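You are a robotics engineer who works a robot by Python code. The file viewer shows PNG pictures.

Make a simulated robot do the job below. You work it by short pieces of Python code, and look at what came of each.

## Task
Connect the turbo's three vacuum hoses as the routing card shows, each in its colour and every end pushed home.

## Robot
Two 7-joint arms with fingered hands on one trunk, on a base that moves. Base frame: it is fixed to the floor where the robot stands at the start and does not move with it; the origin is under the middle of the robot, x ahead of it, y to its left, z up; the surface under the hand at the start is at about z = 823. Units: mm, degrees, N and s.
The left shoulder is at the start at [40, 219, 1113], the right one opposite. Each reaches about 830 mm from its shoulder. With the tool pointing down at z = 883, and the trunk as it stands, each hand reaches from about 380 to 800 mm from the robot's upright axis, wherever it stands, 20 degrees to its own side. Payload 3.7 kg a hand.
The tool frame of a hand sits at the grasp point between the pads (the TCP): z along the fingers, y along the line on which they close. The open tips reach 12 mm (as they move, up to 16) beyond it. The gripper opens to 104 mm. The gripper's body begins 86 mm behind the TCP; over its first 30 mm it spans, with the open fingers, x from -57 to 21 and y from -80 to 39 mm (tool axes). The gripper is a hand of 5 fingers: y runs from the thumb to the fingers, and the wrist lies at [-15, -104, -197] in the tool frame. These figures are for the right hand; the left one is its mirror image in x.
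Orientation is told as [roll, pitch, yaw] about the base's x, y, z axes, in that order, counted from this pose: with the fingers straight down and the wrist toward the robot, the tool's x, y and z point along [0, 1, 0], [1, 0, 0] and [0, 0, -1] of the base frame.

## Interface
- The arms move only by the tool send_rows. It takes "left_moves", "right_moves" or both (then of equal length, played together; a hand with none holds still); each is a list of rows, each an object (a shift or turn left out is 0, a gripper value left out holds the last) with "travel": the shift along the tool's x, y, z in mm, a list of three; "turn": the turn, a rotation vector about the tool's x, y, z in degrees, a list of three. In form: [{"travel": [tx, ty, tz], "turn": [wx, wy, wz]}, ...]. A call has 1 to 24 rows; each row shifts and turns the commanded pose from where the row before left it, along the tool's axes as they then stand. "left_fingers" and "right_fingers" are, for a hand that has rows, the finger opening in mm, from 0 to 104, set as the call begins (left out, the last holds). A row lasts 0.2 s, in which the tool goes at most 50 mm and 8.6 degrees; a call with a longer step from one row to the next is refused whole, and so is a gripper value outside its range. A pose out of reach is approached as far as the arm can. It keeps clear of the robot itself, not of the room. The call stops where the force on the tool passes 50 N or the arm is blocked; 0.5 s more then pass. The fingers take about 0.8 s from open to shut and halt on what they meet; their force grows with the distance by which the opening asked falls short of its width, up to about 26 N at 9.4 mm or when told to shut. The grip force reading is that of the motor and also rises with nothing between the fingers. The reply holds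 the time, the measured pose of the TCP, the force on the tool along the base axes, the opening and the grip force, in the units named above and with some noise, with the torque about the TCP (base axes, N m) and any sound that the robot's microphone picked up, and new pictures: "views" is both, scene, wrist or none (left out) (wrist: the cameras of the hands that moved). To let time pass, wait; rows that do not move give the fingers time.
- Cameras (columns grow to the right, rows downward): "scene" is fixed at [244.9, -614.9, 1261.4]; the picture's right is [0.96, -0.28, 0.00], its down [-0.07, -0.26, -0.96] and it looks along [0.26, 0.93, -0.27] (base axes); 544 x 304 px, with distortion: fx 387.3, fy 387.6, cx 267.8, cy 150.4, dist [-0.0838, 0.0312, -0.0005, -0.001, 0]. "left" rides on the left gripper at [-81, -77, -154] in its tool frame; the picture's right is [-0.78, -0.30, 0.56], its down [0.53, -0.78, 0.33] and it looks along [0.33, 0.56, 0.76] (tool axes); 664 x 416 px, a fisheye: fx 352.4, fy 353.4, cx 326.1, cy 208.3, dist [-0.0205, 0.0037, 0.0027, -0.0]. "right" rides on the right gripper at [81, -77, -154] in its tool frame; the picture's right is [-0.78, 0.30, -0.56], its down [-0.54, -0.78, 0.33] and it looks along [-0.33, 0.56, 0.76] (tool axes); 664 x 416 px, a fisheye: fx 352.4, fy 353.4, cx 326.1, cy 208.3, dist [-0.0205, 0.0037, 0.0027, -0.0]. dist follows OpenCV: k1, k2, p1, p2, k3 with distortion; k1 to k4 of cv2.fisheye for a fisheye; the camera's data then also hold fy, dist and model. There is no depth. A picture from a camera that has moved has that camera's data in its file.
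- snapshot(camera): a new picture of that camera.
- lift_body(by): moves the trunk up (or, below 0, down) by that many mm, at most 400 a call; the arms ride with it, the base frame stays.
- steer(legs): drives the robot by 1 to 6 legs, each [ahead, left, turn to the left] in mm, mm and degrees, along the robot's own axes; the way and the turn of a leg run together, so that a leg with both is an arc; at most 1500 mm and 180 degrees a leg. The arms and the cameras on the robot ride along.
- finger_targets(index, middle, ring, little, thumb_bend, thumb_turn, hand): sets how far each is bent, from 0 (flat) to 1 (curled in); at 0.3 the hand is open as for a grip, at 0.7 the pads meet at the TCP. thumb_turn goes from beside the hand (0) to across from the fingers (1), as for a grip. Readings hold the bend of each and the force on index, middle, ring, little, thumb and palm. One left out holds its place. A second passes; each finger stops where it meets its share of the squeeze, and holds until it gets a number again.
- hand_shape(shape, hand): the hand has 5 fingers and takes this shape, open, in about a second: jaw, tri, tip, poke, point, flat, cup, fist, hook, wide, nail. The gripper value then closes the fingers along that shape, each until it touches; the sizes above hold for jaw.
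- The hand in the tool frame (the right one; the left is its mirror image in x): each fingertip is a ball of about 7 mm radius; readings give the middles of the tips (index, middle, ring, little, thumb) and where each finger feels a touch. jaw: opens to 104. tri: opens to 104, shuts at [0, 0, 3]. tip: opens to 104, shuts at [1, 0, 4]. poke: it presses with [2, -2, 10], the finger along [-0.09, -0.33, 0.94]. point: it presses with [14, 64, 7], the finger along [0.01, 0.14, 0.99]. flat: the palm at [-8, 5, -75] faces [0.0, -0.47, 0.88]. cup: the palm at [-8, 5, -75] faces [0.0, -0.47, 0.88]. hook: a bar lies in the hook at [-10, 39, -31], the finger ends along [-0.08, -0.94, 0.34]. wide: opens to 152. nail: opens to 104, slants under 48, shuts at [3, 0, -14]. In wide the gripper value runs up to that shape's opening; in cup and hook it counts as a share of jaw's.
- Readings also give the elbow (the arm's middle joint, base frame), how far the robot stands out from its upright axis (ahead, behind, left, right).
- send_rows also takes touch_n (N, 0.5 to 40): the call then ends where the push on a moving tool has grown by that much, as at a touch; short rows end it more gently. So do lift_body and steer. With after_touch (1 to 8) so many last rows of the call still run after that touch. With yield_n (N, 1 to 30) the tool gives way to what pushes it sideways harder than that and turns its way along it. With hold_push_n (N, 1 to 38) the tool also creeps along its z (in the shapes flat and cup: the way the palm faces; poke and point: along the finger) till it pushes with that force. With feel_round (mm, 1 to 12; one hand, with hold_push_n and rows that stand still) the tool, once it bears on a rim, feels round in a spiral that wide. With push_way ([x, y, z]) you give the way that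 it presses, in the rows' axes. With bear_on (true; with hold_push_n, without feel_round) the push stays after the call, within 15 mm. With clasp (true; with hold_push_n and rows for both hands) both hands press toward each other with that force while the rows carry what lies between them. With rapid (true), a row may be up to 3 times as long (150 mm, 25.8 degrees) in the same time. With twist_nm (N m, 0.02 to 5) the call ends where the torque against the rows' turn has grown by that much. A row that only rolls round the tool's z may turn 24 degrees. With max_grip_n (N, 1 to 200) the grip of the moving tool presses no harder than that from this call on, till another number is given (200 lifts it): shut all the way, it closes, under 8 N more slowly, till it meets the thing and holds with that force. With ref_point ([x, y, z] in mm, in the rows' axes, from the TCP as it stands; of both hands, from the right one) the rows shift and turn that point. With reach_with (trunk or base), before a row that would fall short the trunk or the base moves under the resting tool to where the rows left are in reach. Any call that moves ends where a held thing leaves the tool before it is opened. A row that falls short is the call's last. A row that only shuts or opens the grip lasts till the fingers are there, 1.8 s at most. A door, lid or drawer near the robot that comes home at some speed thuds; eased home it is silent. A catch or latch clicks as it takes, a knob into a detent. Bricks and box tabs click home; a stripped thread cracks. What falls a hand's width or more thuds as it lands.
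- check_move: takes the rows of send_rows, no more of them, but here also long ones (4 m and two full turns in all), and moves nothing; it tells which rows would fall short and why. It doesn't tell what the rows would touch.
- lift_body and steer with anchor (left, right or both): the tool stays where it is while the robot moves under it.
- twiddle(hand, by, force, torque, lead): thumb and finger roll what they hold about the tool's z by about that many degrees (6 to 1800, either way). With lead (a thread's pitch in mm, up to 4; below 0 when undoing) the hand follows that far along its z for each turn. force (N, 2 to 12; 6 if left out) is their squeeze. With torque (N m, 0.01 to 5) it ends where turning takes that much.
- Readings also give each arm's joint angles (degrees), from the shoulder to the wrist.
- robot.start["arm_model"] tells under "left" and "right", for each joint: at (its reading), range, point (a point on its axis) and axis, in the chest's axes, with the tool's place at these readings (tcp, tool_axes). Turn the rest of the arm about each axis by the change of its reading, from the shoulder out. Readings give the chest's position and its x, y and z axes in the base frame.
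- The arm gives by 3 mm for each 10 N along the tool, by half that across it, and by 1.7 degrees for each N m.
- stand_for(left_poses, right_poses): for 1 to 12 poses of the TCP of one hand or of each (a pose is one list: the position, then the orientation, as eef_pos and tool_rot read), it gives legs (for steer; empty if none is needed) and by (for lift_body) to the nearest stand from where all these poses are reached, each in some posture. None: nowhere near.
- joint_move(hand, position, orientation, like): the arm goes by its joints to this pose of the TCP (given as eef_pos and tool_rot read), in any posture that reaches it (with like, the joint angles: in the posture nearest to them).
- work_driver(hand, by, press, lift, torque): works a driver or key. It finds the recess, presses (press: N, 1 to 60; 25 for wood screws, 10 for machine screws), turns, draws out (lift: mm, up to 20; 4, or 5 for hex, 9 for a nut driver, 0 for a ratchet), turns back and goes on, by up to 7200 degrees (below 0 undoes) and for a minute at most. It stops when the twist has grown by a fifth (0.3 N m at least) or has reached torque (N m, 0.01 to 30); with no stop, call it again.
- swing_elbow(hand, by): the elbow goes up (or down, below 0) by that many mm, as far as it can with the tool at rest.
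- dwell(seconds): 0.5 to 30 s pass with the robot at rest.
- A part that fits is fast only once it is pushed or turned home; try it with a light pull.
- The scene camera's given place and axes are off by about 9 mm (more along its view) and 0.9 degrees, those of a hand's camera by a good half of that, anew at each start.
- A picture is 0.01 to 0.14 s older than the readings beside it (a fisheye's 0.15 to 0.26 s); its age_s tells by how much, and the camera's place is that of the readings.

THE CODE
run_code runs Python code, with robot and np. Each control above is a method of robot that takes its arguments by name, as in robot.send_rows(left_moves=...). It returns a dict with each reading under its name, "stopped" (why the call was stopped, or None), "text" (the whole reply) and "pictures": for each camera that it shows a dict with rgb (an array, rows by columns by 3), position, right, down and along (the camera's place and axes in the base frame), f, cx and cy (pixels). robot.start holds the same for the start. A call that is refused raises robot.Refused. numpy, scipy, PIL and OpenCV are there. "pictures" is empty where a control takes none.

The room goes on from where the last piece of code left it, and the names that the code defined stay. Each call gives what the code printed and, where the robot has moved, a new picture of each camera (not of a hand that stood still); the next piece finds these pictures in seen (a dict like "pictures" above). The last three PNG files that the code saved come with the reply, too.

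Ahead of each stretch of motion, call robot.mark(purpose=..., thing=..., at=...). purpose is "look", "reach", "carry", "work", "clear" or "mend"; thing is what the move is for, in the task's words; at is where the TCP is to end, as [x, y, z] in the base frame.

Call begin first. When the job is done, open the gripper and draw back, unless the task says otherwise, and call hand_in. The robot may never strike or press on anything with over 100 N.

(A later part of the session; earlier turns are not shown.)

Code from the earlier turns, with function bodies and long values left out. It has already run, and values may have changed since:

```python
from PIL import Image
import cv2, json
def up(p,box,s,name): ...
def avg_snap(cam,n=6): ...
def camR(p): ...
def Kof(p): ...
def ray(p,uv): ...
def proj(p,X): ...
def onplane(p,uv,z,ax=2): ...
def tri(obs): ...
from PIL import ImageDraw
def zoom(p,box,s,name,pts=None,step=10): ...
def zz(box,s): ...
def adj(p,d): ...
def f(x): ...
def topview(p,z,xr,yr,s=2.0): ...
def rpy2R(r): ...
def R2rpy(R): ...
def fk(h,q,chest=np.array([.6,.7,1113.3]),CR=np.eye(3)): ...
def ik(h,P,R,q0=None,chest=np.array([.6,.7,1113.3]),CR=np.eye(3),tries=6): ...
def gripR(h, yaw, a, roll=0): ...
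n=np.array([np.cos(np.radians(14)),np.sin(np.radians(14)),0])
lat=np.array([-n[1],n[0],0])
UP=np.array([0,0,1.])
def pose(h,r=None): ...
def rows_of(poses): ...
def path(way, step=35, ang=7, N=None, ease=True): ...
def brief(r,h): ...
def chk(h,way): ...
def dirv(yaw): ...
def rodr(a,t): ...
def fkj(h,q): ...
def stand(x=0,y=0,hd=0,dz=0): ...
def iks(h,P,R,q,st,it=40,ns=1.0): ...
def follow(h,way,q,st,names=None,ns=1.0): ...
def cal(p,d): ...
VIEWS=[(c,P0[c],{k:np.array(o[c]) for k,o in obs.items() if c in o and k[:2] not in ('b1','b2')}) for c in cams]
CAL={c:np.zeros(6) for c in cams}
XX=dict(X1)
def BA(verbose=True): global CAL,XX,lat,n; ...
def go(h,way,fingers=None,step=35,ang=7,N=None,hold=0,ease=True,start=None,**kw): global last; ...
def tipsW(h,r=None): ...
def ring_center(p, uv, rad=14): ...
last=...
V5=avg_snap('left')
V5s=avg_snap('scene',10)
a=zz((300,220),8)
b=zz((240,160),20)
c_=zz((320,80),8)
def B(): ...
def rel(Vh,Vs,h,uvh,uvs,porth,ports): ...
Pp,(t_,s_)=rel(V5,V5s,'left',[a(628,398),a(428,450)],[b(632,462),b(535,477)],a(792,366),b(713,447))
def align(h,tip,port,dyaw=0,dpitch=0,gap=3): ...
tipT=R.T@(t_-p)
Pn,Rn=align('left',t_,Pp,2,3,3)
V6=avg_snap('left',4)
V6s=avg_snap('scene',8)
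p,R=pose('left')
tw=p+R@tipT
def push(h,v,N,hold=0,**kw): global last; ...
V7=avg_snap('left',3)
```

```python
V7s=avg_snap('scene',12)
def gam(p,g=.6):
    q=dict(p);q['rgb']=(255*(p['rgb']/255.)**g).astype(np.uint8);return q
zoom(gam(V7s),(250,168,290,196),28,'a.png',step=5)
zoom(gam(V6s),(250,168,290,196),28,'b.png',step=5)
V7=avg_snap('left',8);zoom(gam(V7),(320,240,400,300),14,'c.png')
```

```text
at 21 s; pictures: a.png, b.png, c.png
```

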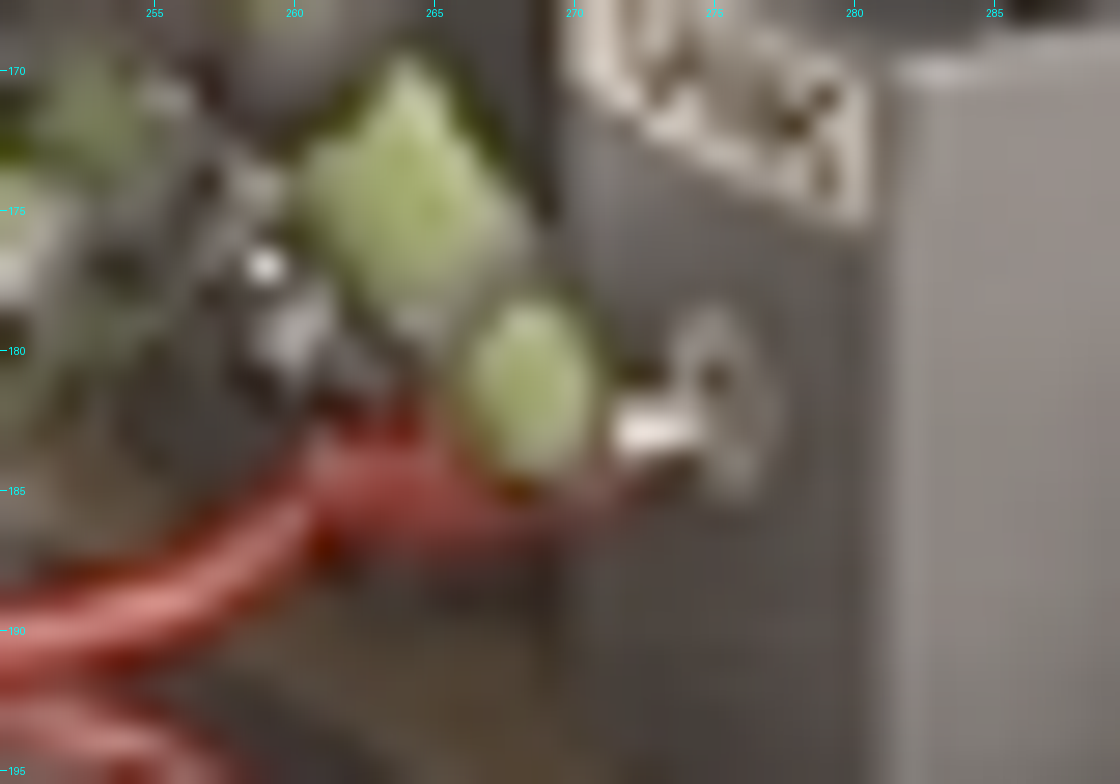

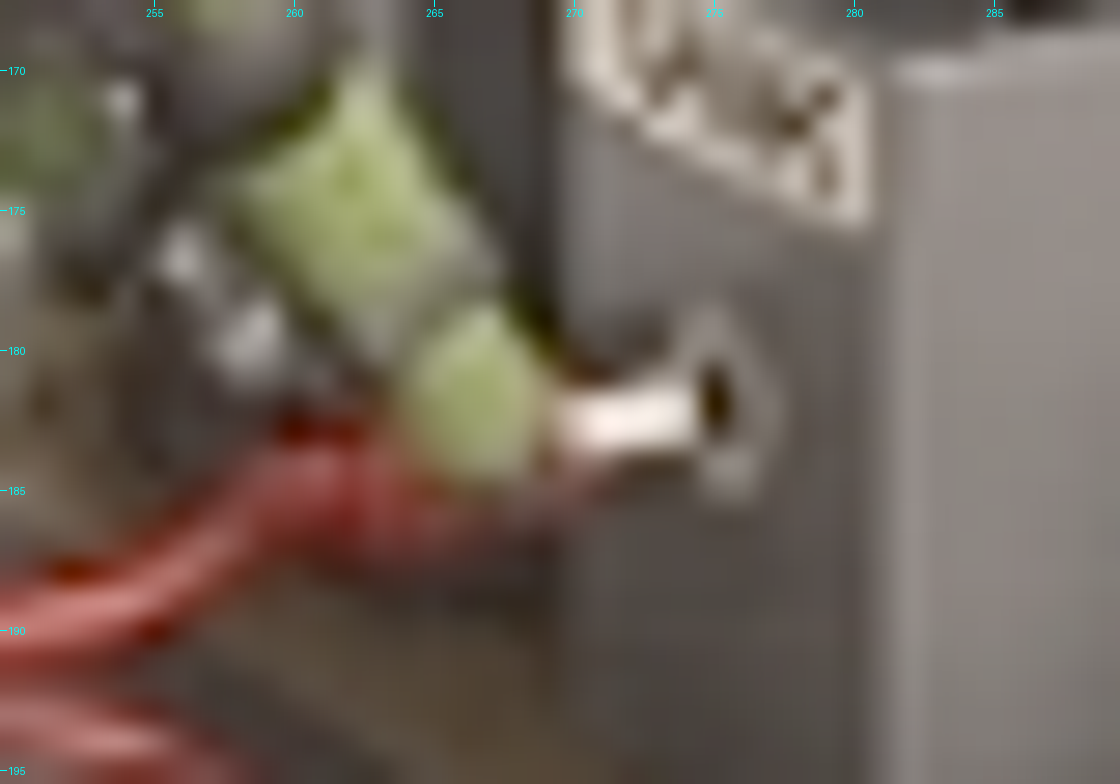

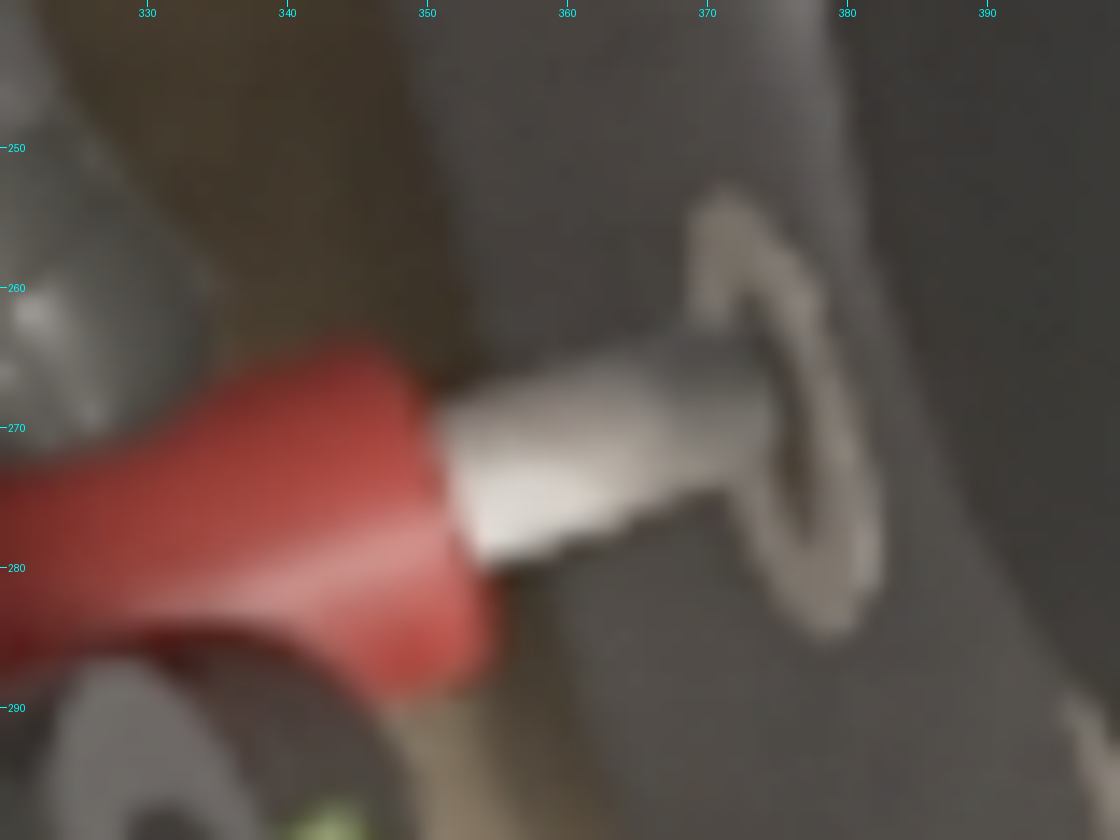

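```python
PARTS=[(0,-1.2,2.2,3.2),(-1.2,-16,3.2,3.2),(-16,-42,7,7),(-42,-52,4.3,3.8)]
def axv(dy,dp): return rodr(UP,np.radians(dy))@rodr(-lat,np.radians(dp))@n
def outline(c,tip,d):
    e1=np.cross(d,UP);e1/=np.linalg.norm(e1);e2=np.cross(d,e1);th=np.linspace(0,2*np.pi,24)[:,None];cir=np.cos(th)*e1+np.sin(th)*e2
    out=[]
    for s0,s1,r0,r1 in PARTS:
        uv=proj(c,np.r_[tip+s0*d+r0*cir,tip+s1*d+r1*cir]).astype(np.float32);out.append(cv2.convexHull(uv)[:,0])
    return out
def ringuv(c,P,r):
    th=np.linspace(0,2*np.pi,32)[:,None];return proj(c,P+r*(np.cos(th)*lat+np.sin(th)*UP))
def over(p,cam,box,s,tip=None,d=None,port=None,g=.65):
    c=cal(p,CAL[cam]);im=Image.fromarray(gam(p,g)['rgb']).crop(box);im=im.resize((int(im.width*s),int(im.height*s)),Image.BICUBIC);D=ImageDraw.Draw(im)
    T=lambda uv:[((u+.5-box[0])*s,(v+.5-box[1])*s) for u,v in list(uv)+[uv[0]]]
    if tip is not None:
        for o in outline(c,tip,d): D.line(T(o),fill=(0,255,0))
    if port is not None:
        for r_ in (4.5,9): D.line(T(ringuv(c,port,r_)),fill=(0,255,255))
    return im
def side(ims,name):
    W=sum(i.width for i in ims);H=max(i.height for i in ims);o=Image.new('RGB',(W,H));x=0
    for i in ims: o.paste(i,(x,0));x+=i.width
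    o.save(name)
a=zz((320,240),14);b=zz((250,168),28)
Pp,(t_,s_)=rel(V7,V7s,'left',[a(772,380),a(462,487)],[b(728,424),b(590,436)],a(782,412),b(720,403))
d=axv(4,-8)
side([over(V7,'left',(280,240,400,320),7,t_,d,Pp),over(V7s,'scene',(250,168,290,196),20,t_,d,Pp)],'a.png')
d=axv(0,0)
side([over(V7,'left',(280,240,400,320),7,t_,d,Pp),over(V7s,'scene',(250,168,290,196),20,t_,d,Pp)],'b.png')
```

```text
port [560.62 368.39 870.05] [array([0.1, 0. ]), array([-0.,  0.])]
  pt [561.57 370.08 866.92] rel [ 1.33  1.41 -3.13] [array([0.8, 0.1]), array([-0.2,  0. ])]
  pt [546.52 365.57 869.09] rel [-14.36   0.7   -0.96] [array([-1. , -0.2]), array([ 0.2, -0. ])]
at 21 s; pictures: a.png, b.png
```

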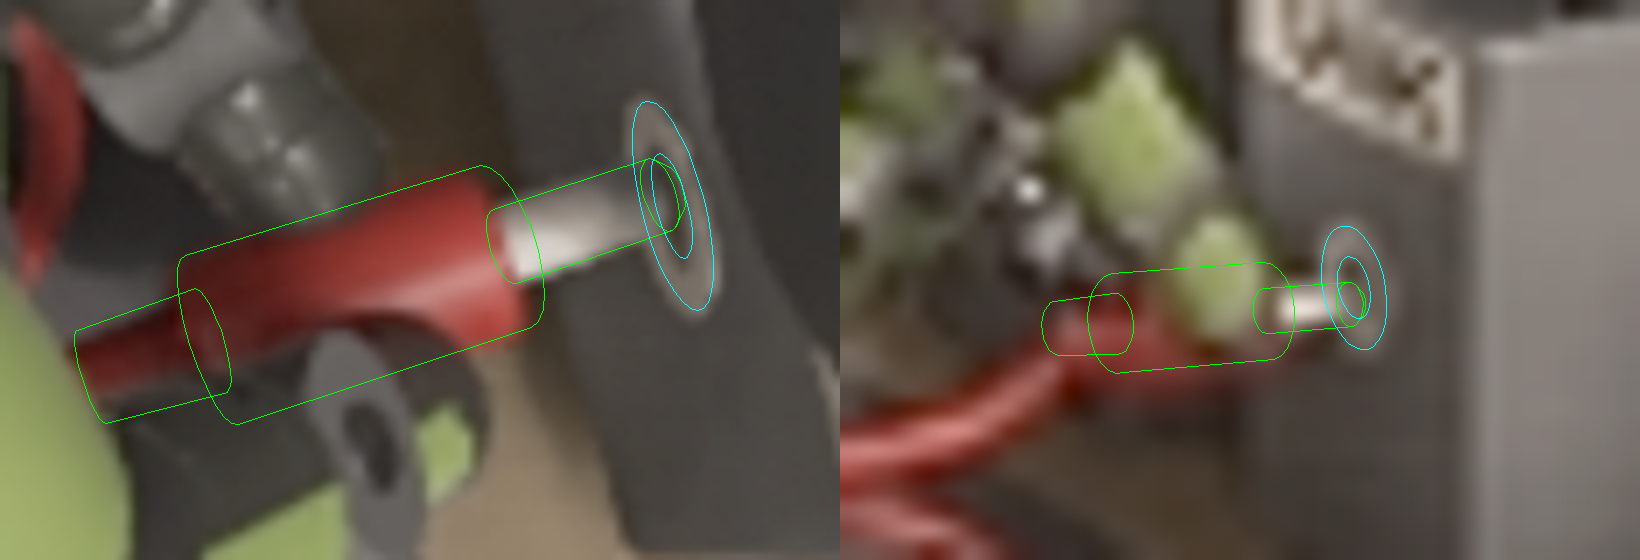

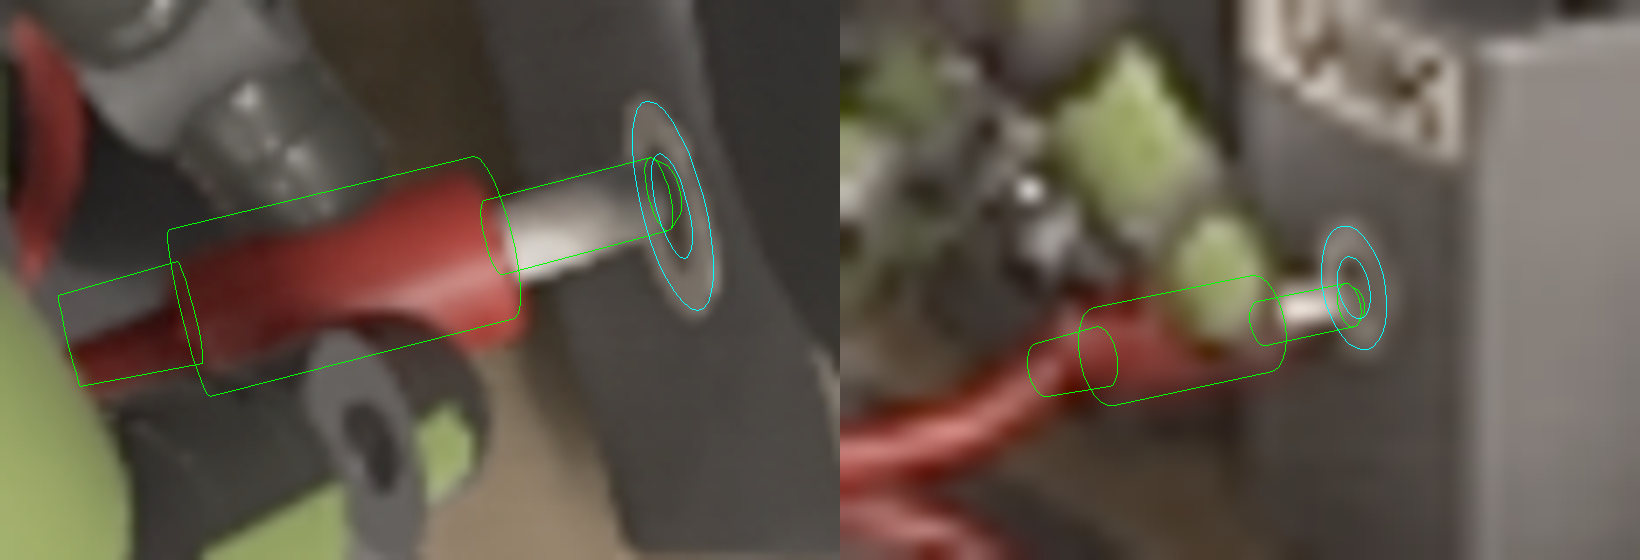

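```python
robot.mark(purpose="mend",thing="red hose end into TANK",at=[float(v) for v in XX['TANK']-14*n])
tip=Pp+B().T@np.array([0.3,1.0,-2.3])
p,R=pose('left')
Pn,Rn=align('left',tip,Pp,-4,4,1.8)
go('left',[(p-2*n,R),(Pn,Rn)],N=3,hold=2)
V8=avg_snap('left',6);V8s=avg_snap('scene',12)
zoom(gam(V8),(320,240,400,300),14,'a.png');zoom(gam(V8s),(250,168,290,196),28,'b.png',step=5)
```

```text
t 21.8 stopped None | pos [529.0, 361.5, 874.2] rot [-42.7, 19.8, 99.6] F [0.1, 0.1, 0.5] M [0.0, -0.01, 0.06] w 11.5 g 11.7
   q [77.9, 63.8, -89.7, 113.8, -140.2, 87.1, -4.8] elbow [190.6, 494.3, 1079.7] ff [9.5, 0.0, 0.0, 0.0, 8.9, 0.0] tips [-0.5, 10.4, 3.0] [-2.1, -11.5, 2.8]
    left_mean force [0.09, -0.48, 0.46]
    left_touch [[-1.1, 7.1, 4.2], None, None, None, [0.1, -7.4, 4.5]]
    right_mean force [-0.3, 0.23, 0.01]
    left joints allow a turn about the tool's z of [30.0, -310.0]
at 22 s; pictures: scene, left, a.png, b.png
```

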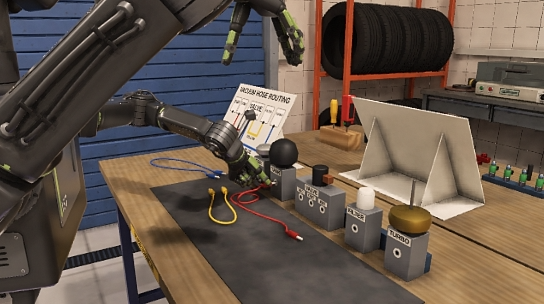

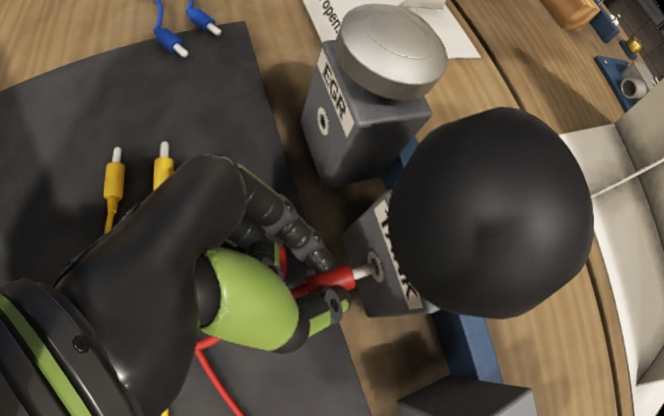

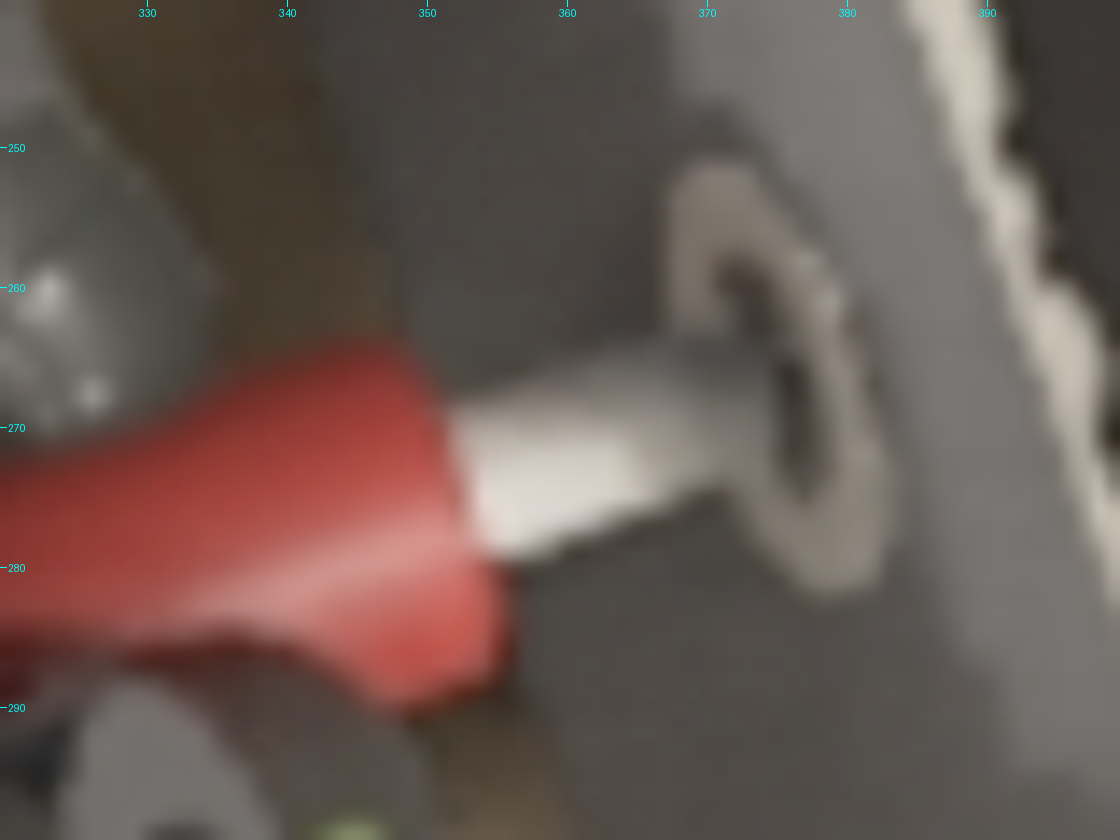

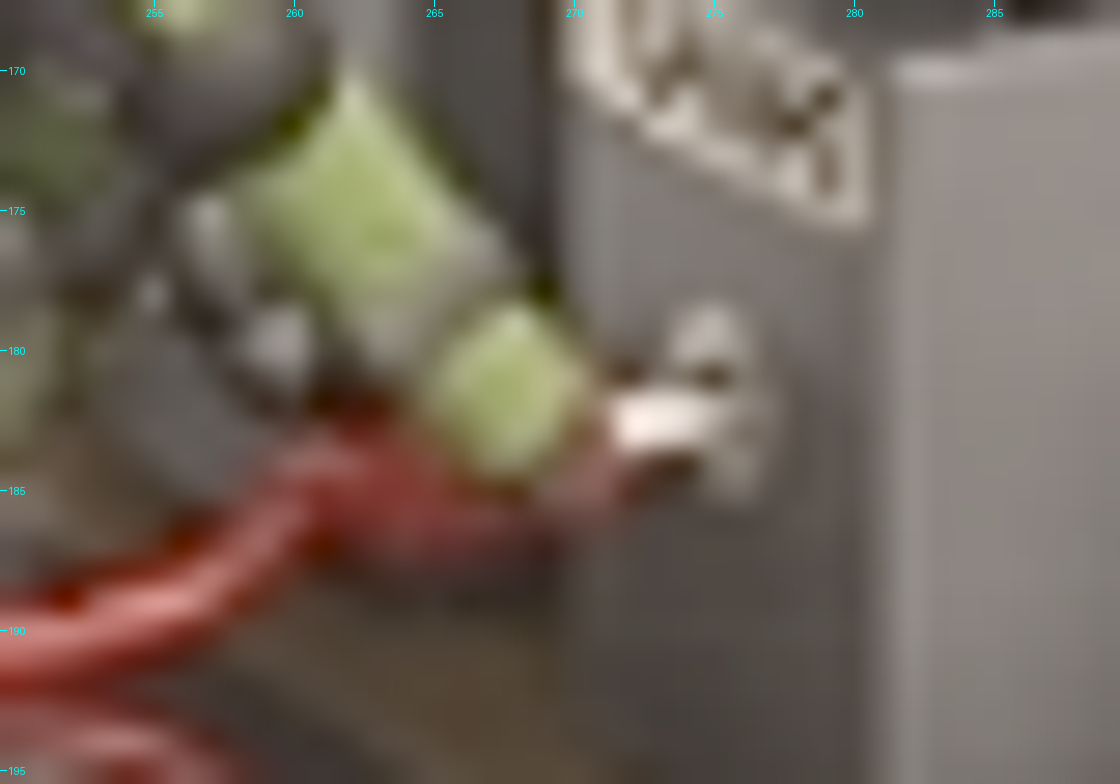

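```python
robot.mark(purpose="work",thing="red hose end into TANK",at=[float(v) for v in XX['TANK']-14*n])
p,R=pose('left');p8=p.copy()
rows=[dict(travel=[float(x) for x in R.T@(0.6*lat+0.7*UP)])]+[dict(travel=[float(x) for x in R.T@(0.8*n)])]*10
last=robot.send_rows(left_moves=rows,left_fingers=0,touch_n=4);brief(last,'left');print(B()@(pose('left')[0]-p8),B()@last['left_force'])
V9=avg_snap('left',6);V9s=avg_snap('scene',12)
zoom(gam(V9),(320,240,400,300),14,'a.png');zoom(gam(V9s),(250,168,290,196),28,'b.png',step=5)
```

```text
t 24.5 stopped None | pos [534.8, 363.8, 875.4] rot [-42.5, 19.7, 99.7] F [-4.4, 1.2, 0.1] M [-0.03, 0.03, 0.05] w 10.3 g 24.5
   q [78.0, 63.3, -89.5, 112.2, -139.8, 86.6, -5.7] elbow [199.4, 493.7, 1078.4] ff [15.2, 0.0, 0.1, 0.1, 13.5, 0.1] tips [-3.1, 11.5, 3.7] [-0.4, -11.4, 1.4]
    left_touch [[-1.9, 6.8, 4.4], None, None, None, [1.1, -6.1, 3.8]]
    left joints allow a turn about the tool's z of [30.0, -320.0]
[6.19 0.82 1.2 ] [-3.98  2.23  0.1 ]
at 25 s; pictures: scene, left, a.png, b.png
```

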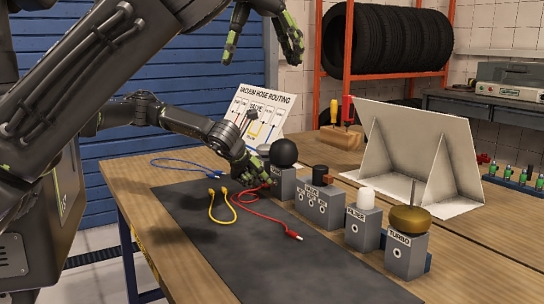

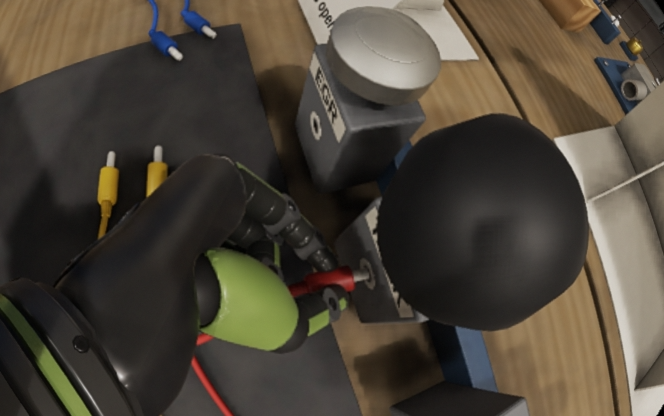

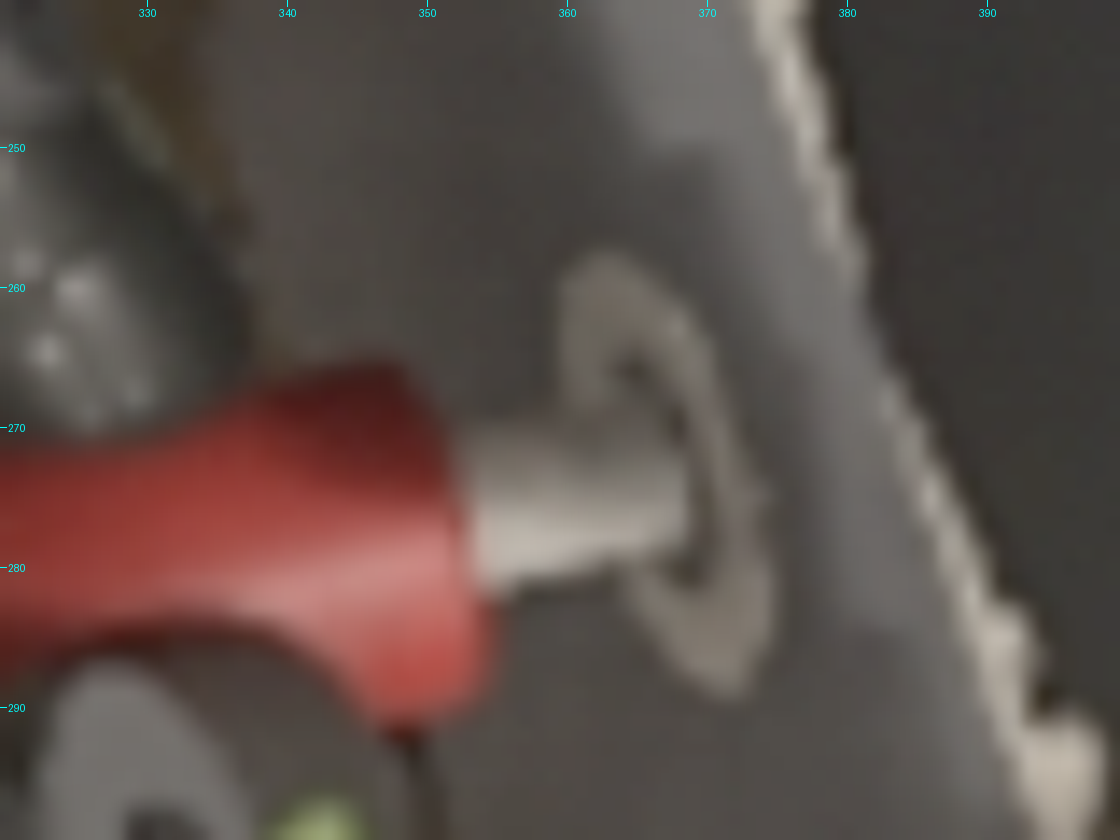

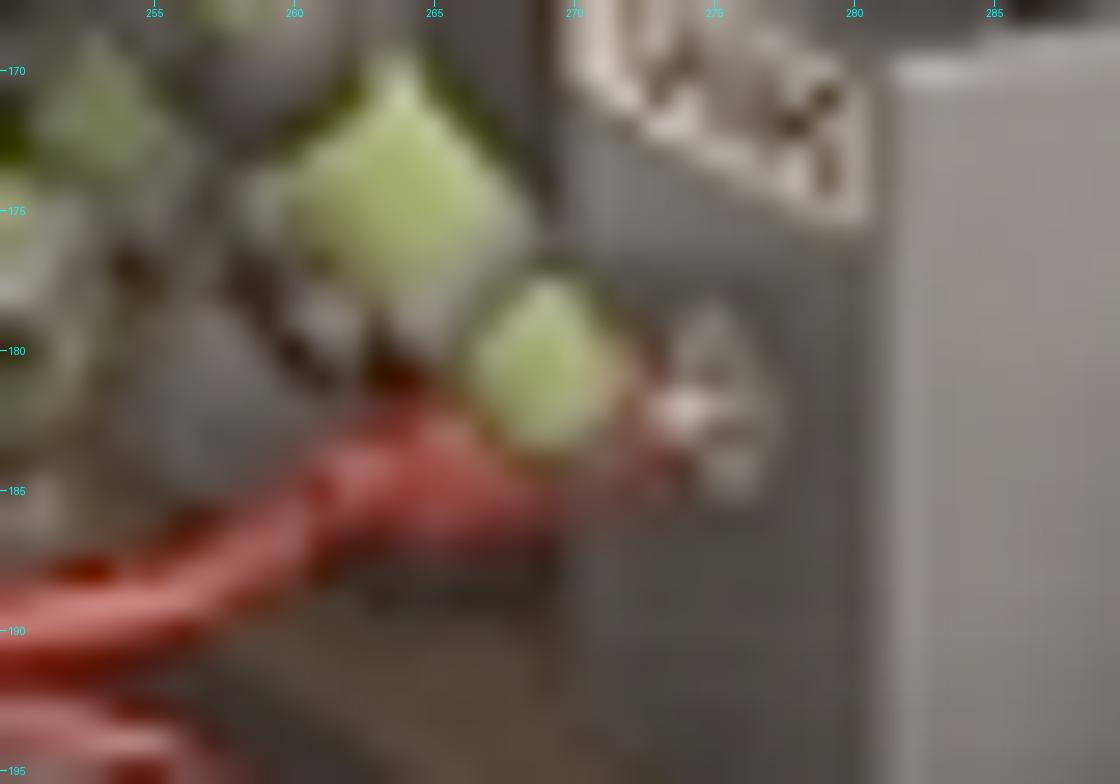

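```python
push('left',13*n+0.4*lat,13,touch_n=12);print(last['text'][-400:])
V10=avg_snap('left',4);zoom(gam(V10),(290,230,400,310),10,'a.png')
```

```text
t 26.1 stopped stopped in row 5 (left hand): the held thing left the tool; the commanded pose is now the measured one | pos [540.2, 364.4, 873.9] rot [-42.6, 19.7, 99.6] F [-0.3, -0.6, 0.0] M [0.02, -0.02, 0.02] w 6.3 g 8.4
   q [78.0, 62.9, -89.4, 111.4, -139.8, 86.3, -6.1] elbow [199.6, 492.8, 1080.2] ff [0.0, 0.0, 0.1, 0.0, 0.0, 0.1] tips [-1.8, 7.2, 3.0] [0.4, -2.8, 2.3]
    left joints allow a turn about the tool's z of [30.0, -340.0]
    stopped in row 5 (left hand) the held thing left the tool; the commanded pose is now the measured one
   F(n,lat,up) [-0.44 -0.51  0.  ] moved [ 5.38 -0.73 -1.5 ]
joints allow a turn about the tool's z of: [30.0, -340.0]
trunk travel left (down, up): [-350.0, 121.0]
robot x, y, heading: [-4.9, -1.5, -0.3]
stands out: [555.0, 374.0, 561.0, 316.0]
chest position: [2.4, 1.4, 1113.2]
chest axes: [[1.0, 0.0, -0.0015], [0.0, 1.0, -0.0016], [0.0015, 0.0016, 1.0]]
stopped in row 5 (left hand): the held thing left the tool; the commanded pose is now the measured one
at 26 s; pictures: scene, left, a.png
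```

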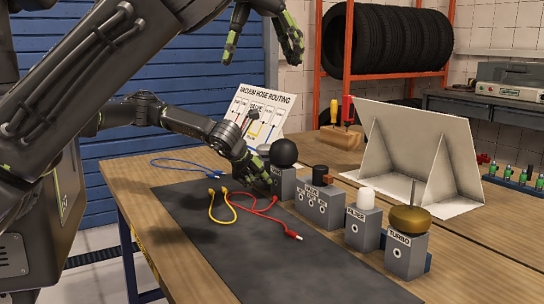

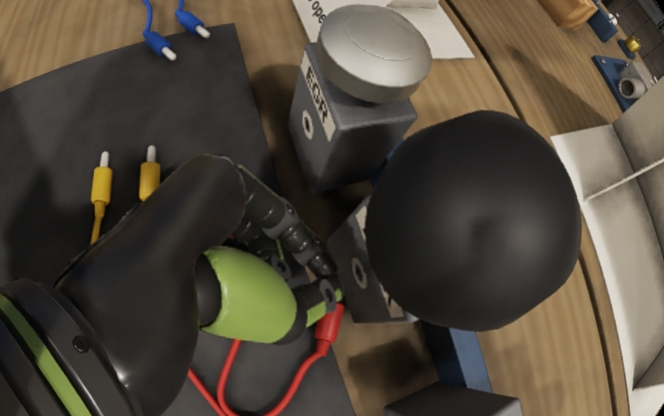

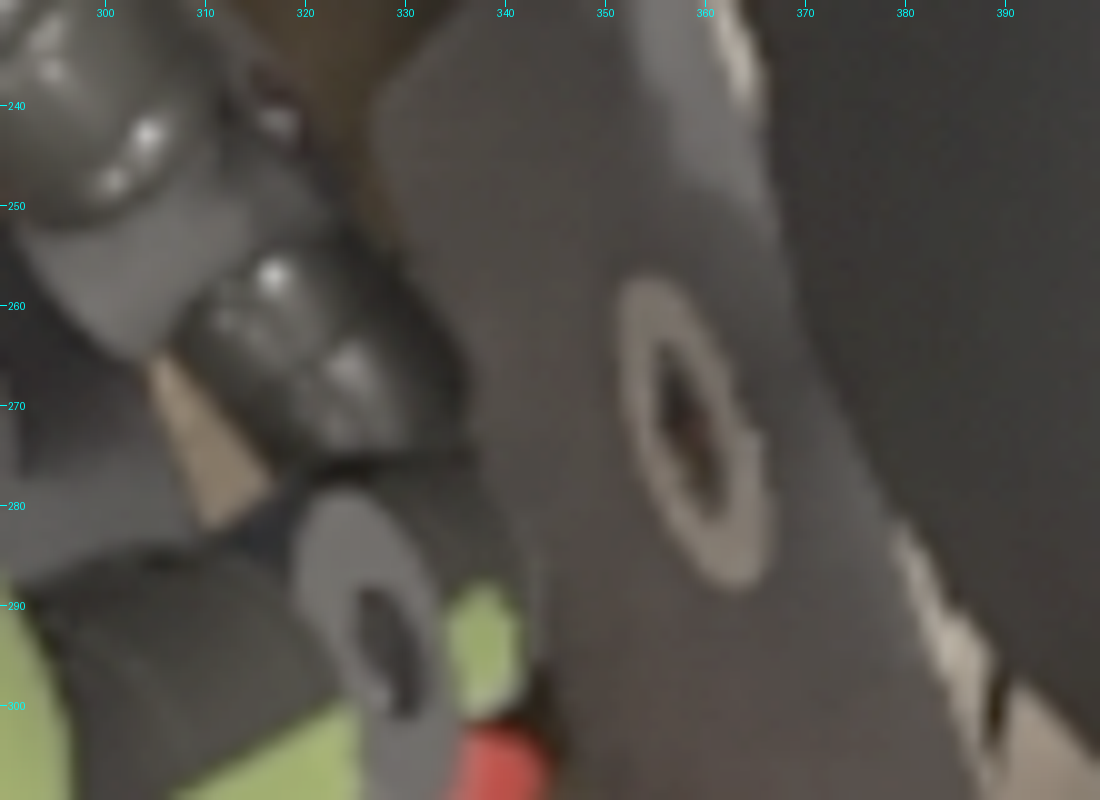

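```python
V11=avg_snap('left',4);V11s=avg_snap('scene',8);V11r=avg_snap('right',4)
zoom(gam(V11),(150,220,450,416),4.5,'a.png',step=20);zoom(gam(V11s),(195,160,325,250),10,'b.png');zoom(gam(V11r),(0,60,220,290),5,'c.png',step=20)
```

```text
at 26 s; pictures: a.png, b.png, c.png
```

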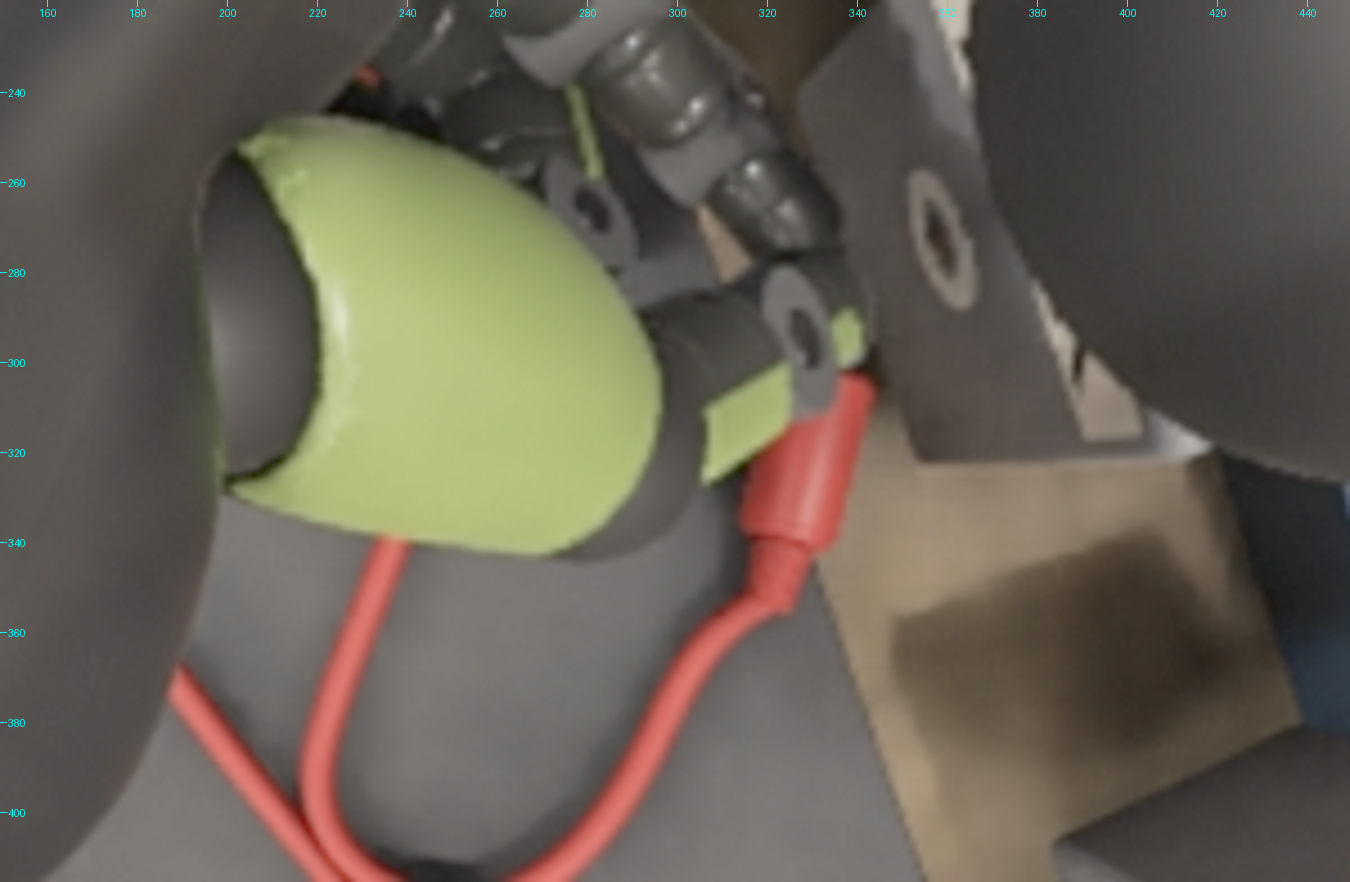

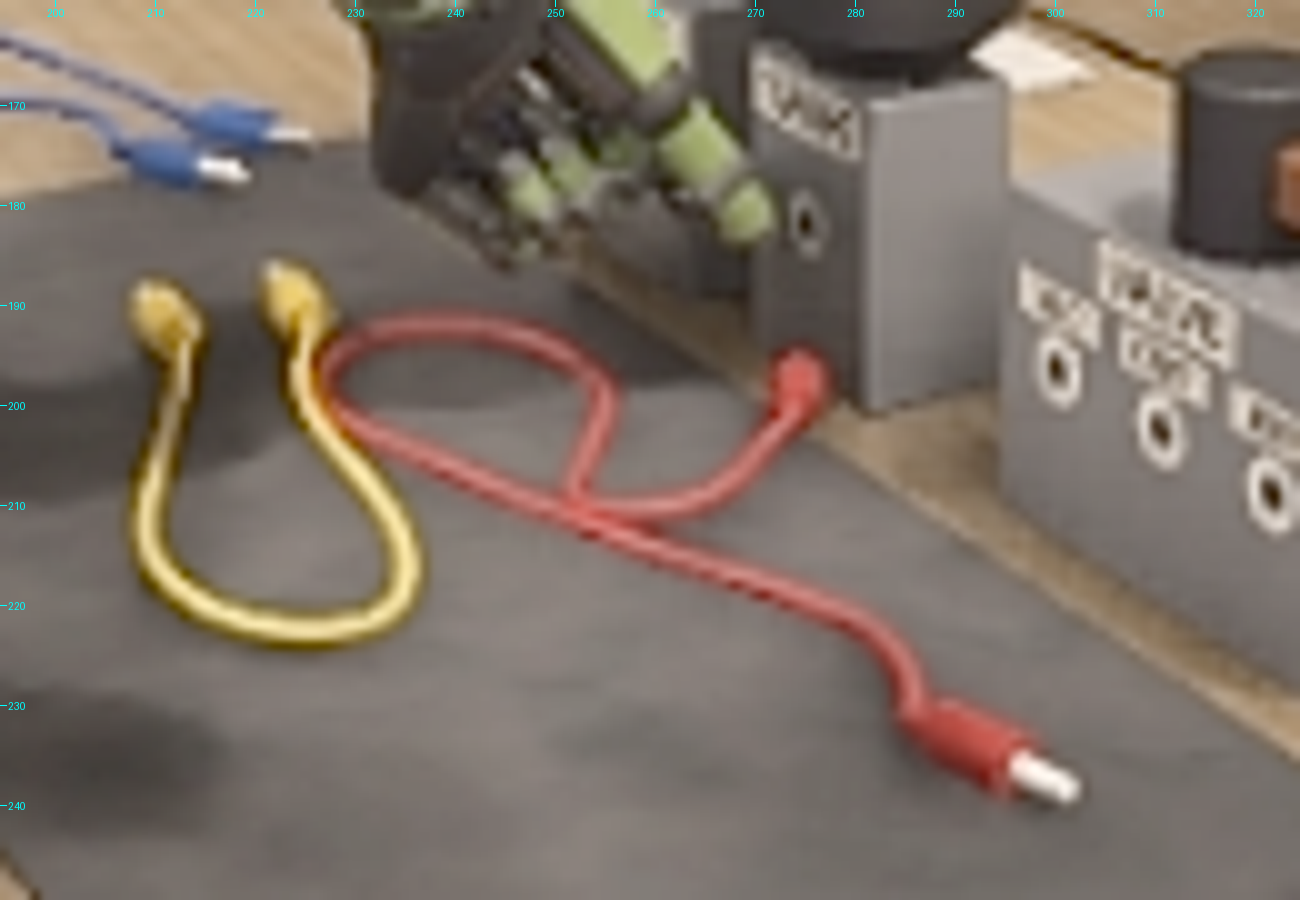

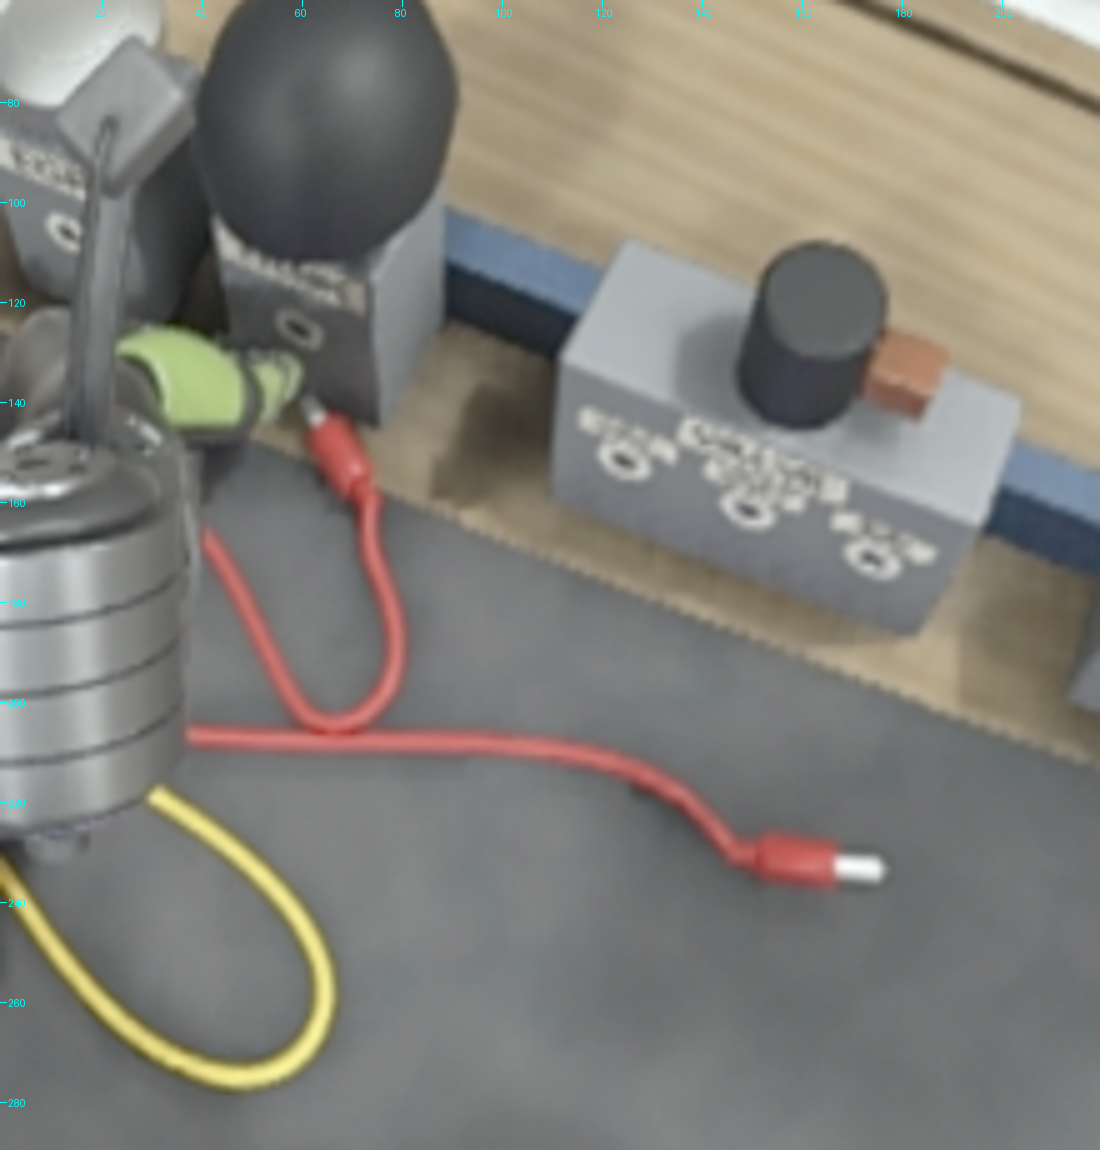

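```python
a=zz((150,220),4.5);c_=zz((0,60),5);b=zz((195,160),10)
cl,cr,cs=cal(V11,CAL['left']),cal(V11r,CAL['right']),cal(V11s,CAL['scene'])
O=XX['TANK']*[1,1,0]
def nl(X): return B()@(np.array(X)-O)
for k,uv in dict(back=a(785,537),relief=a(770,608),shR=a(872,385),h1=a(700,660),h2=a(640,780),h3=a(540,880)).items():
    X=onplane(cl,uv,830 if k[0]!='h' else 826);print(k,X,nl(X))
for k,uv in dict(tip=c_(303,396),sh=c_(324,424),back=c_(357,482),rel=c_(368,503),U=c_(335,724)).items():
    X=onplane(cr,uv,830);print('R',k,X,nl(X))
print(tri([(cl,np.array(a(785,537))),(cr,np.array(c_(357,482)))]))
print(nl(XX['tankBR']),nl(XX['valveBL']))
side([topview(cl,828,(420,620),(230,430),4),topview(cr,828,(420,620),(230,430),4)],'a.png')
```

```text
back [546.03 329.59 830.  ] [-23.54 -34.23 830.  ]
relief [542.94 318.96 830.  ] [-29.12 -43.79 830.  ]
shR [561.24 351.69 830.  ] [ -3.41 -16.49 830.  ]
h1 [532.45 311.36 826.  ] [-41.14 -48.61 826.  ]
h2 [521.98 293.22 826.  ] [-55.71 -63.66 826.  ]
h3 [505.7  278.18 826.  ] [-75.15 -74.28 826.  ]
R tip [558.06 370.36 830.  ] [ -1.94   2.39 830.  ]
R sh [554.69 356.66 830.  ] [ -8.55 -10.07 830.  ]
R back [545.39 332.3  830.  ] [-23.49 -31.44 830.  ]
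R rel [541.83 324.01 830.  ] [-28.96 -38.62 830.  ]
R U [474.99 285.57 830.  ] [-103.14  -59.64  830.  ]
(array([544.32, 330.15, 835.09]), [array([-1.1, -0.3]), array([ 0.3, -0.3])])
[  1.92 -29.73 821.62] [  1.28 -99.8  823.16]
at 26 s; pictures: a.png
```

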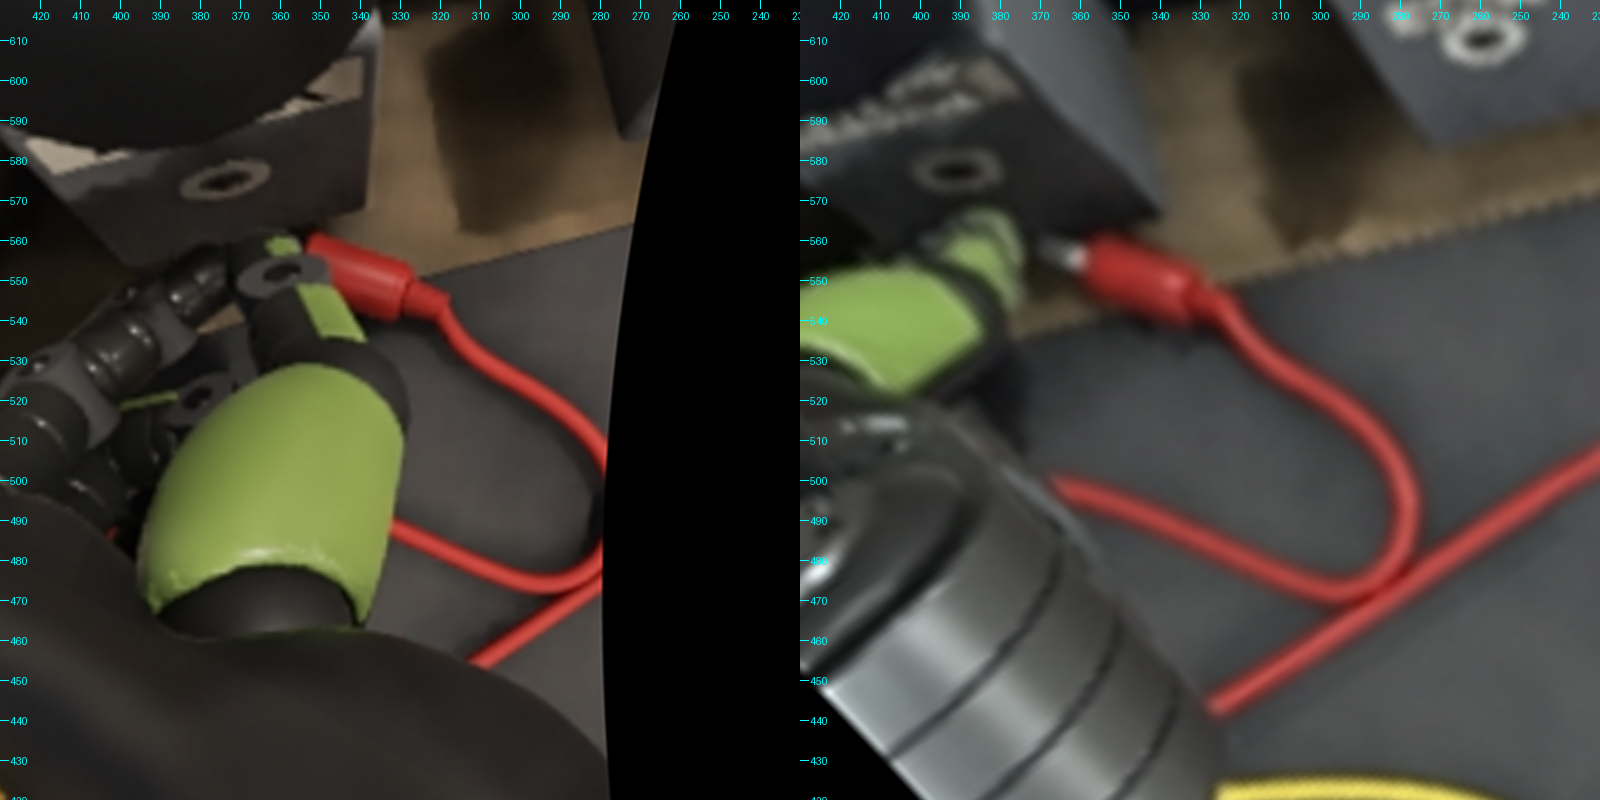

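```python
def W(a,b,z): return O+a*n+b*lat+[0,0,z]
robot.mark(purpose="mend",thing="red hose, dropped end",at=[float(v) for v in W(-65,-35,875)])
p,R=pose('left')
way=[(p-25*n+[0,0,5],R),(W(-65,-35,878),gripR('left',32,27))]
chk('left',way)
go('left',way,step=20,ang=6)
last=robot.hand_shape(shape='nail',hand='left');brief(last,'left');print(last['left_fingertips'],last['left_bend'])
```

```text
every row is in reach
left fingertips at the last pose, as now bent (base frame): [[504.0, 327.0, 878.0], [481.0, 299.0, 921.0], [467.0, 288.0, 921.0], [457.0, 281.0, 922.0], [508.0, 316.0, 878.0]]
t 28.4 stopped None | pos [504.1, 320.0, 879.7] rot [-26.9, 0.0, 121.6] F [0.3, 0.3, 0.3] M [0.01, 0.01, -0.01] w 0.0 g 26.0
   q [91.0, 39.2, -103.2, 96.5, -115.2, 115.2, 5.2] elbow [293.8, 402.7, 1111.2] ff [0.0, 0.0, 0.0, 0.0, 0.0, 0.0] tips [-2.7, 2.8, 3.7] [5.0, -1.8, 1.1]
    left joints allow a turn about the tool's z of [100.0, -190.0]
t 29.3 stopped None | pos [504.2, 320.1, 879.8] rot [-26.9, 0.0, 121.6] F [-0.2, 0.2, 0.6] M [-0.01, 0.0, 0.0] w 96.2 g 0.0
   q [91.0, 39.3, -103.2, 96.5, -115.2, 115.2, 5.1] elbow [293.8, 402.7, 1111.2] ff [0.1, 0.0, 0.0, 0.0, 0.0, 0.0] tips [-0.4, 56.0, 2.0] [0.2, -50.7, 3.6]
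[[-0.4, 56.0, 2.0], [7.5, -4.0, -48.7], [24.7, -5.9, -57.7], [36.5, -7.7, -64.5], [0.2, -50.7, 3.6]] [0.32, 0.93, 0.97, 0.99, 0.32, 0.98]
at 30 s; pictures: scene, left
```

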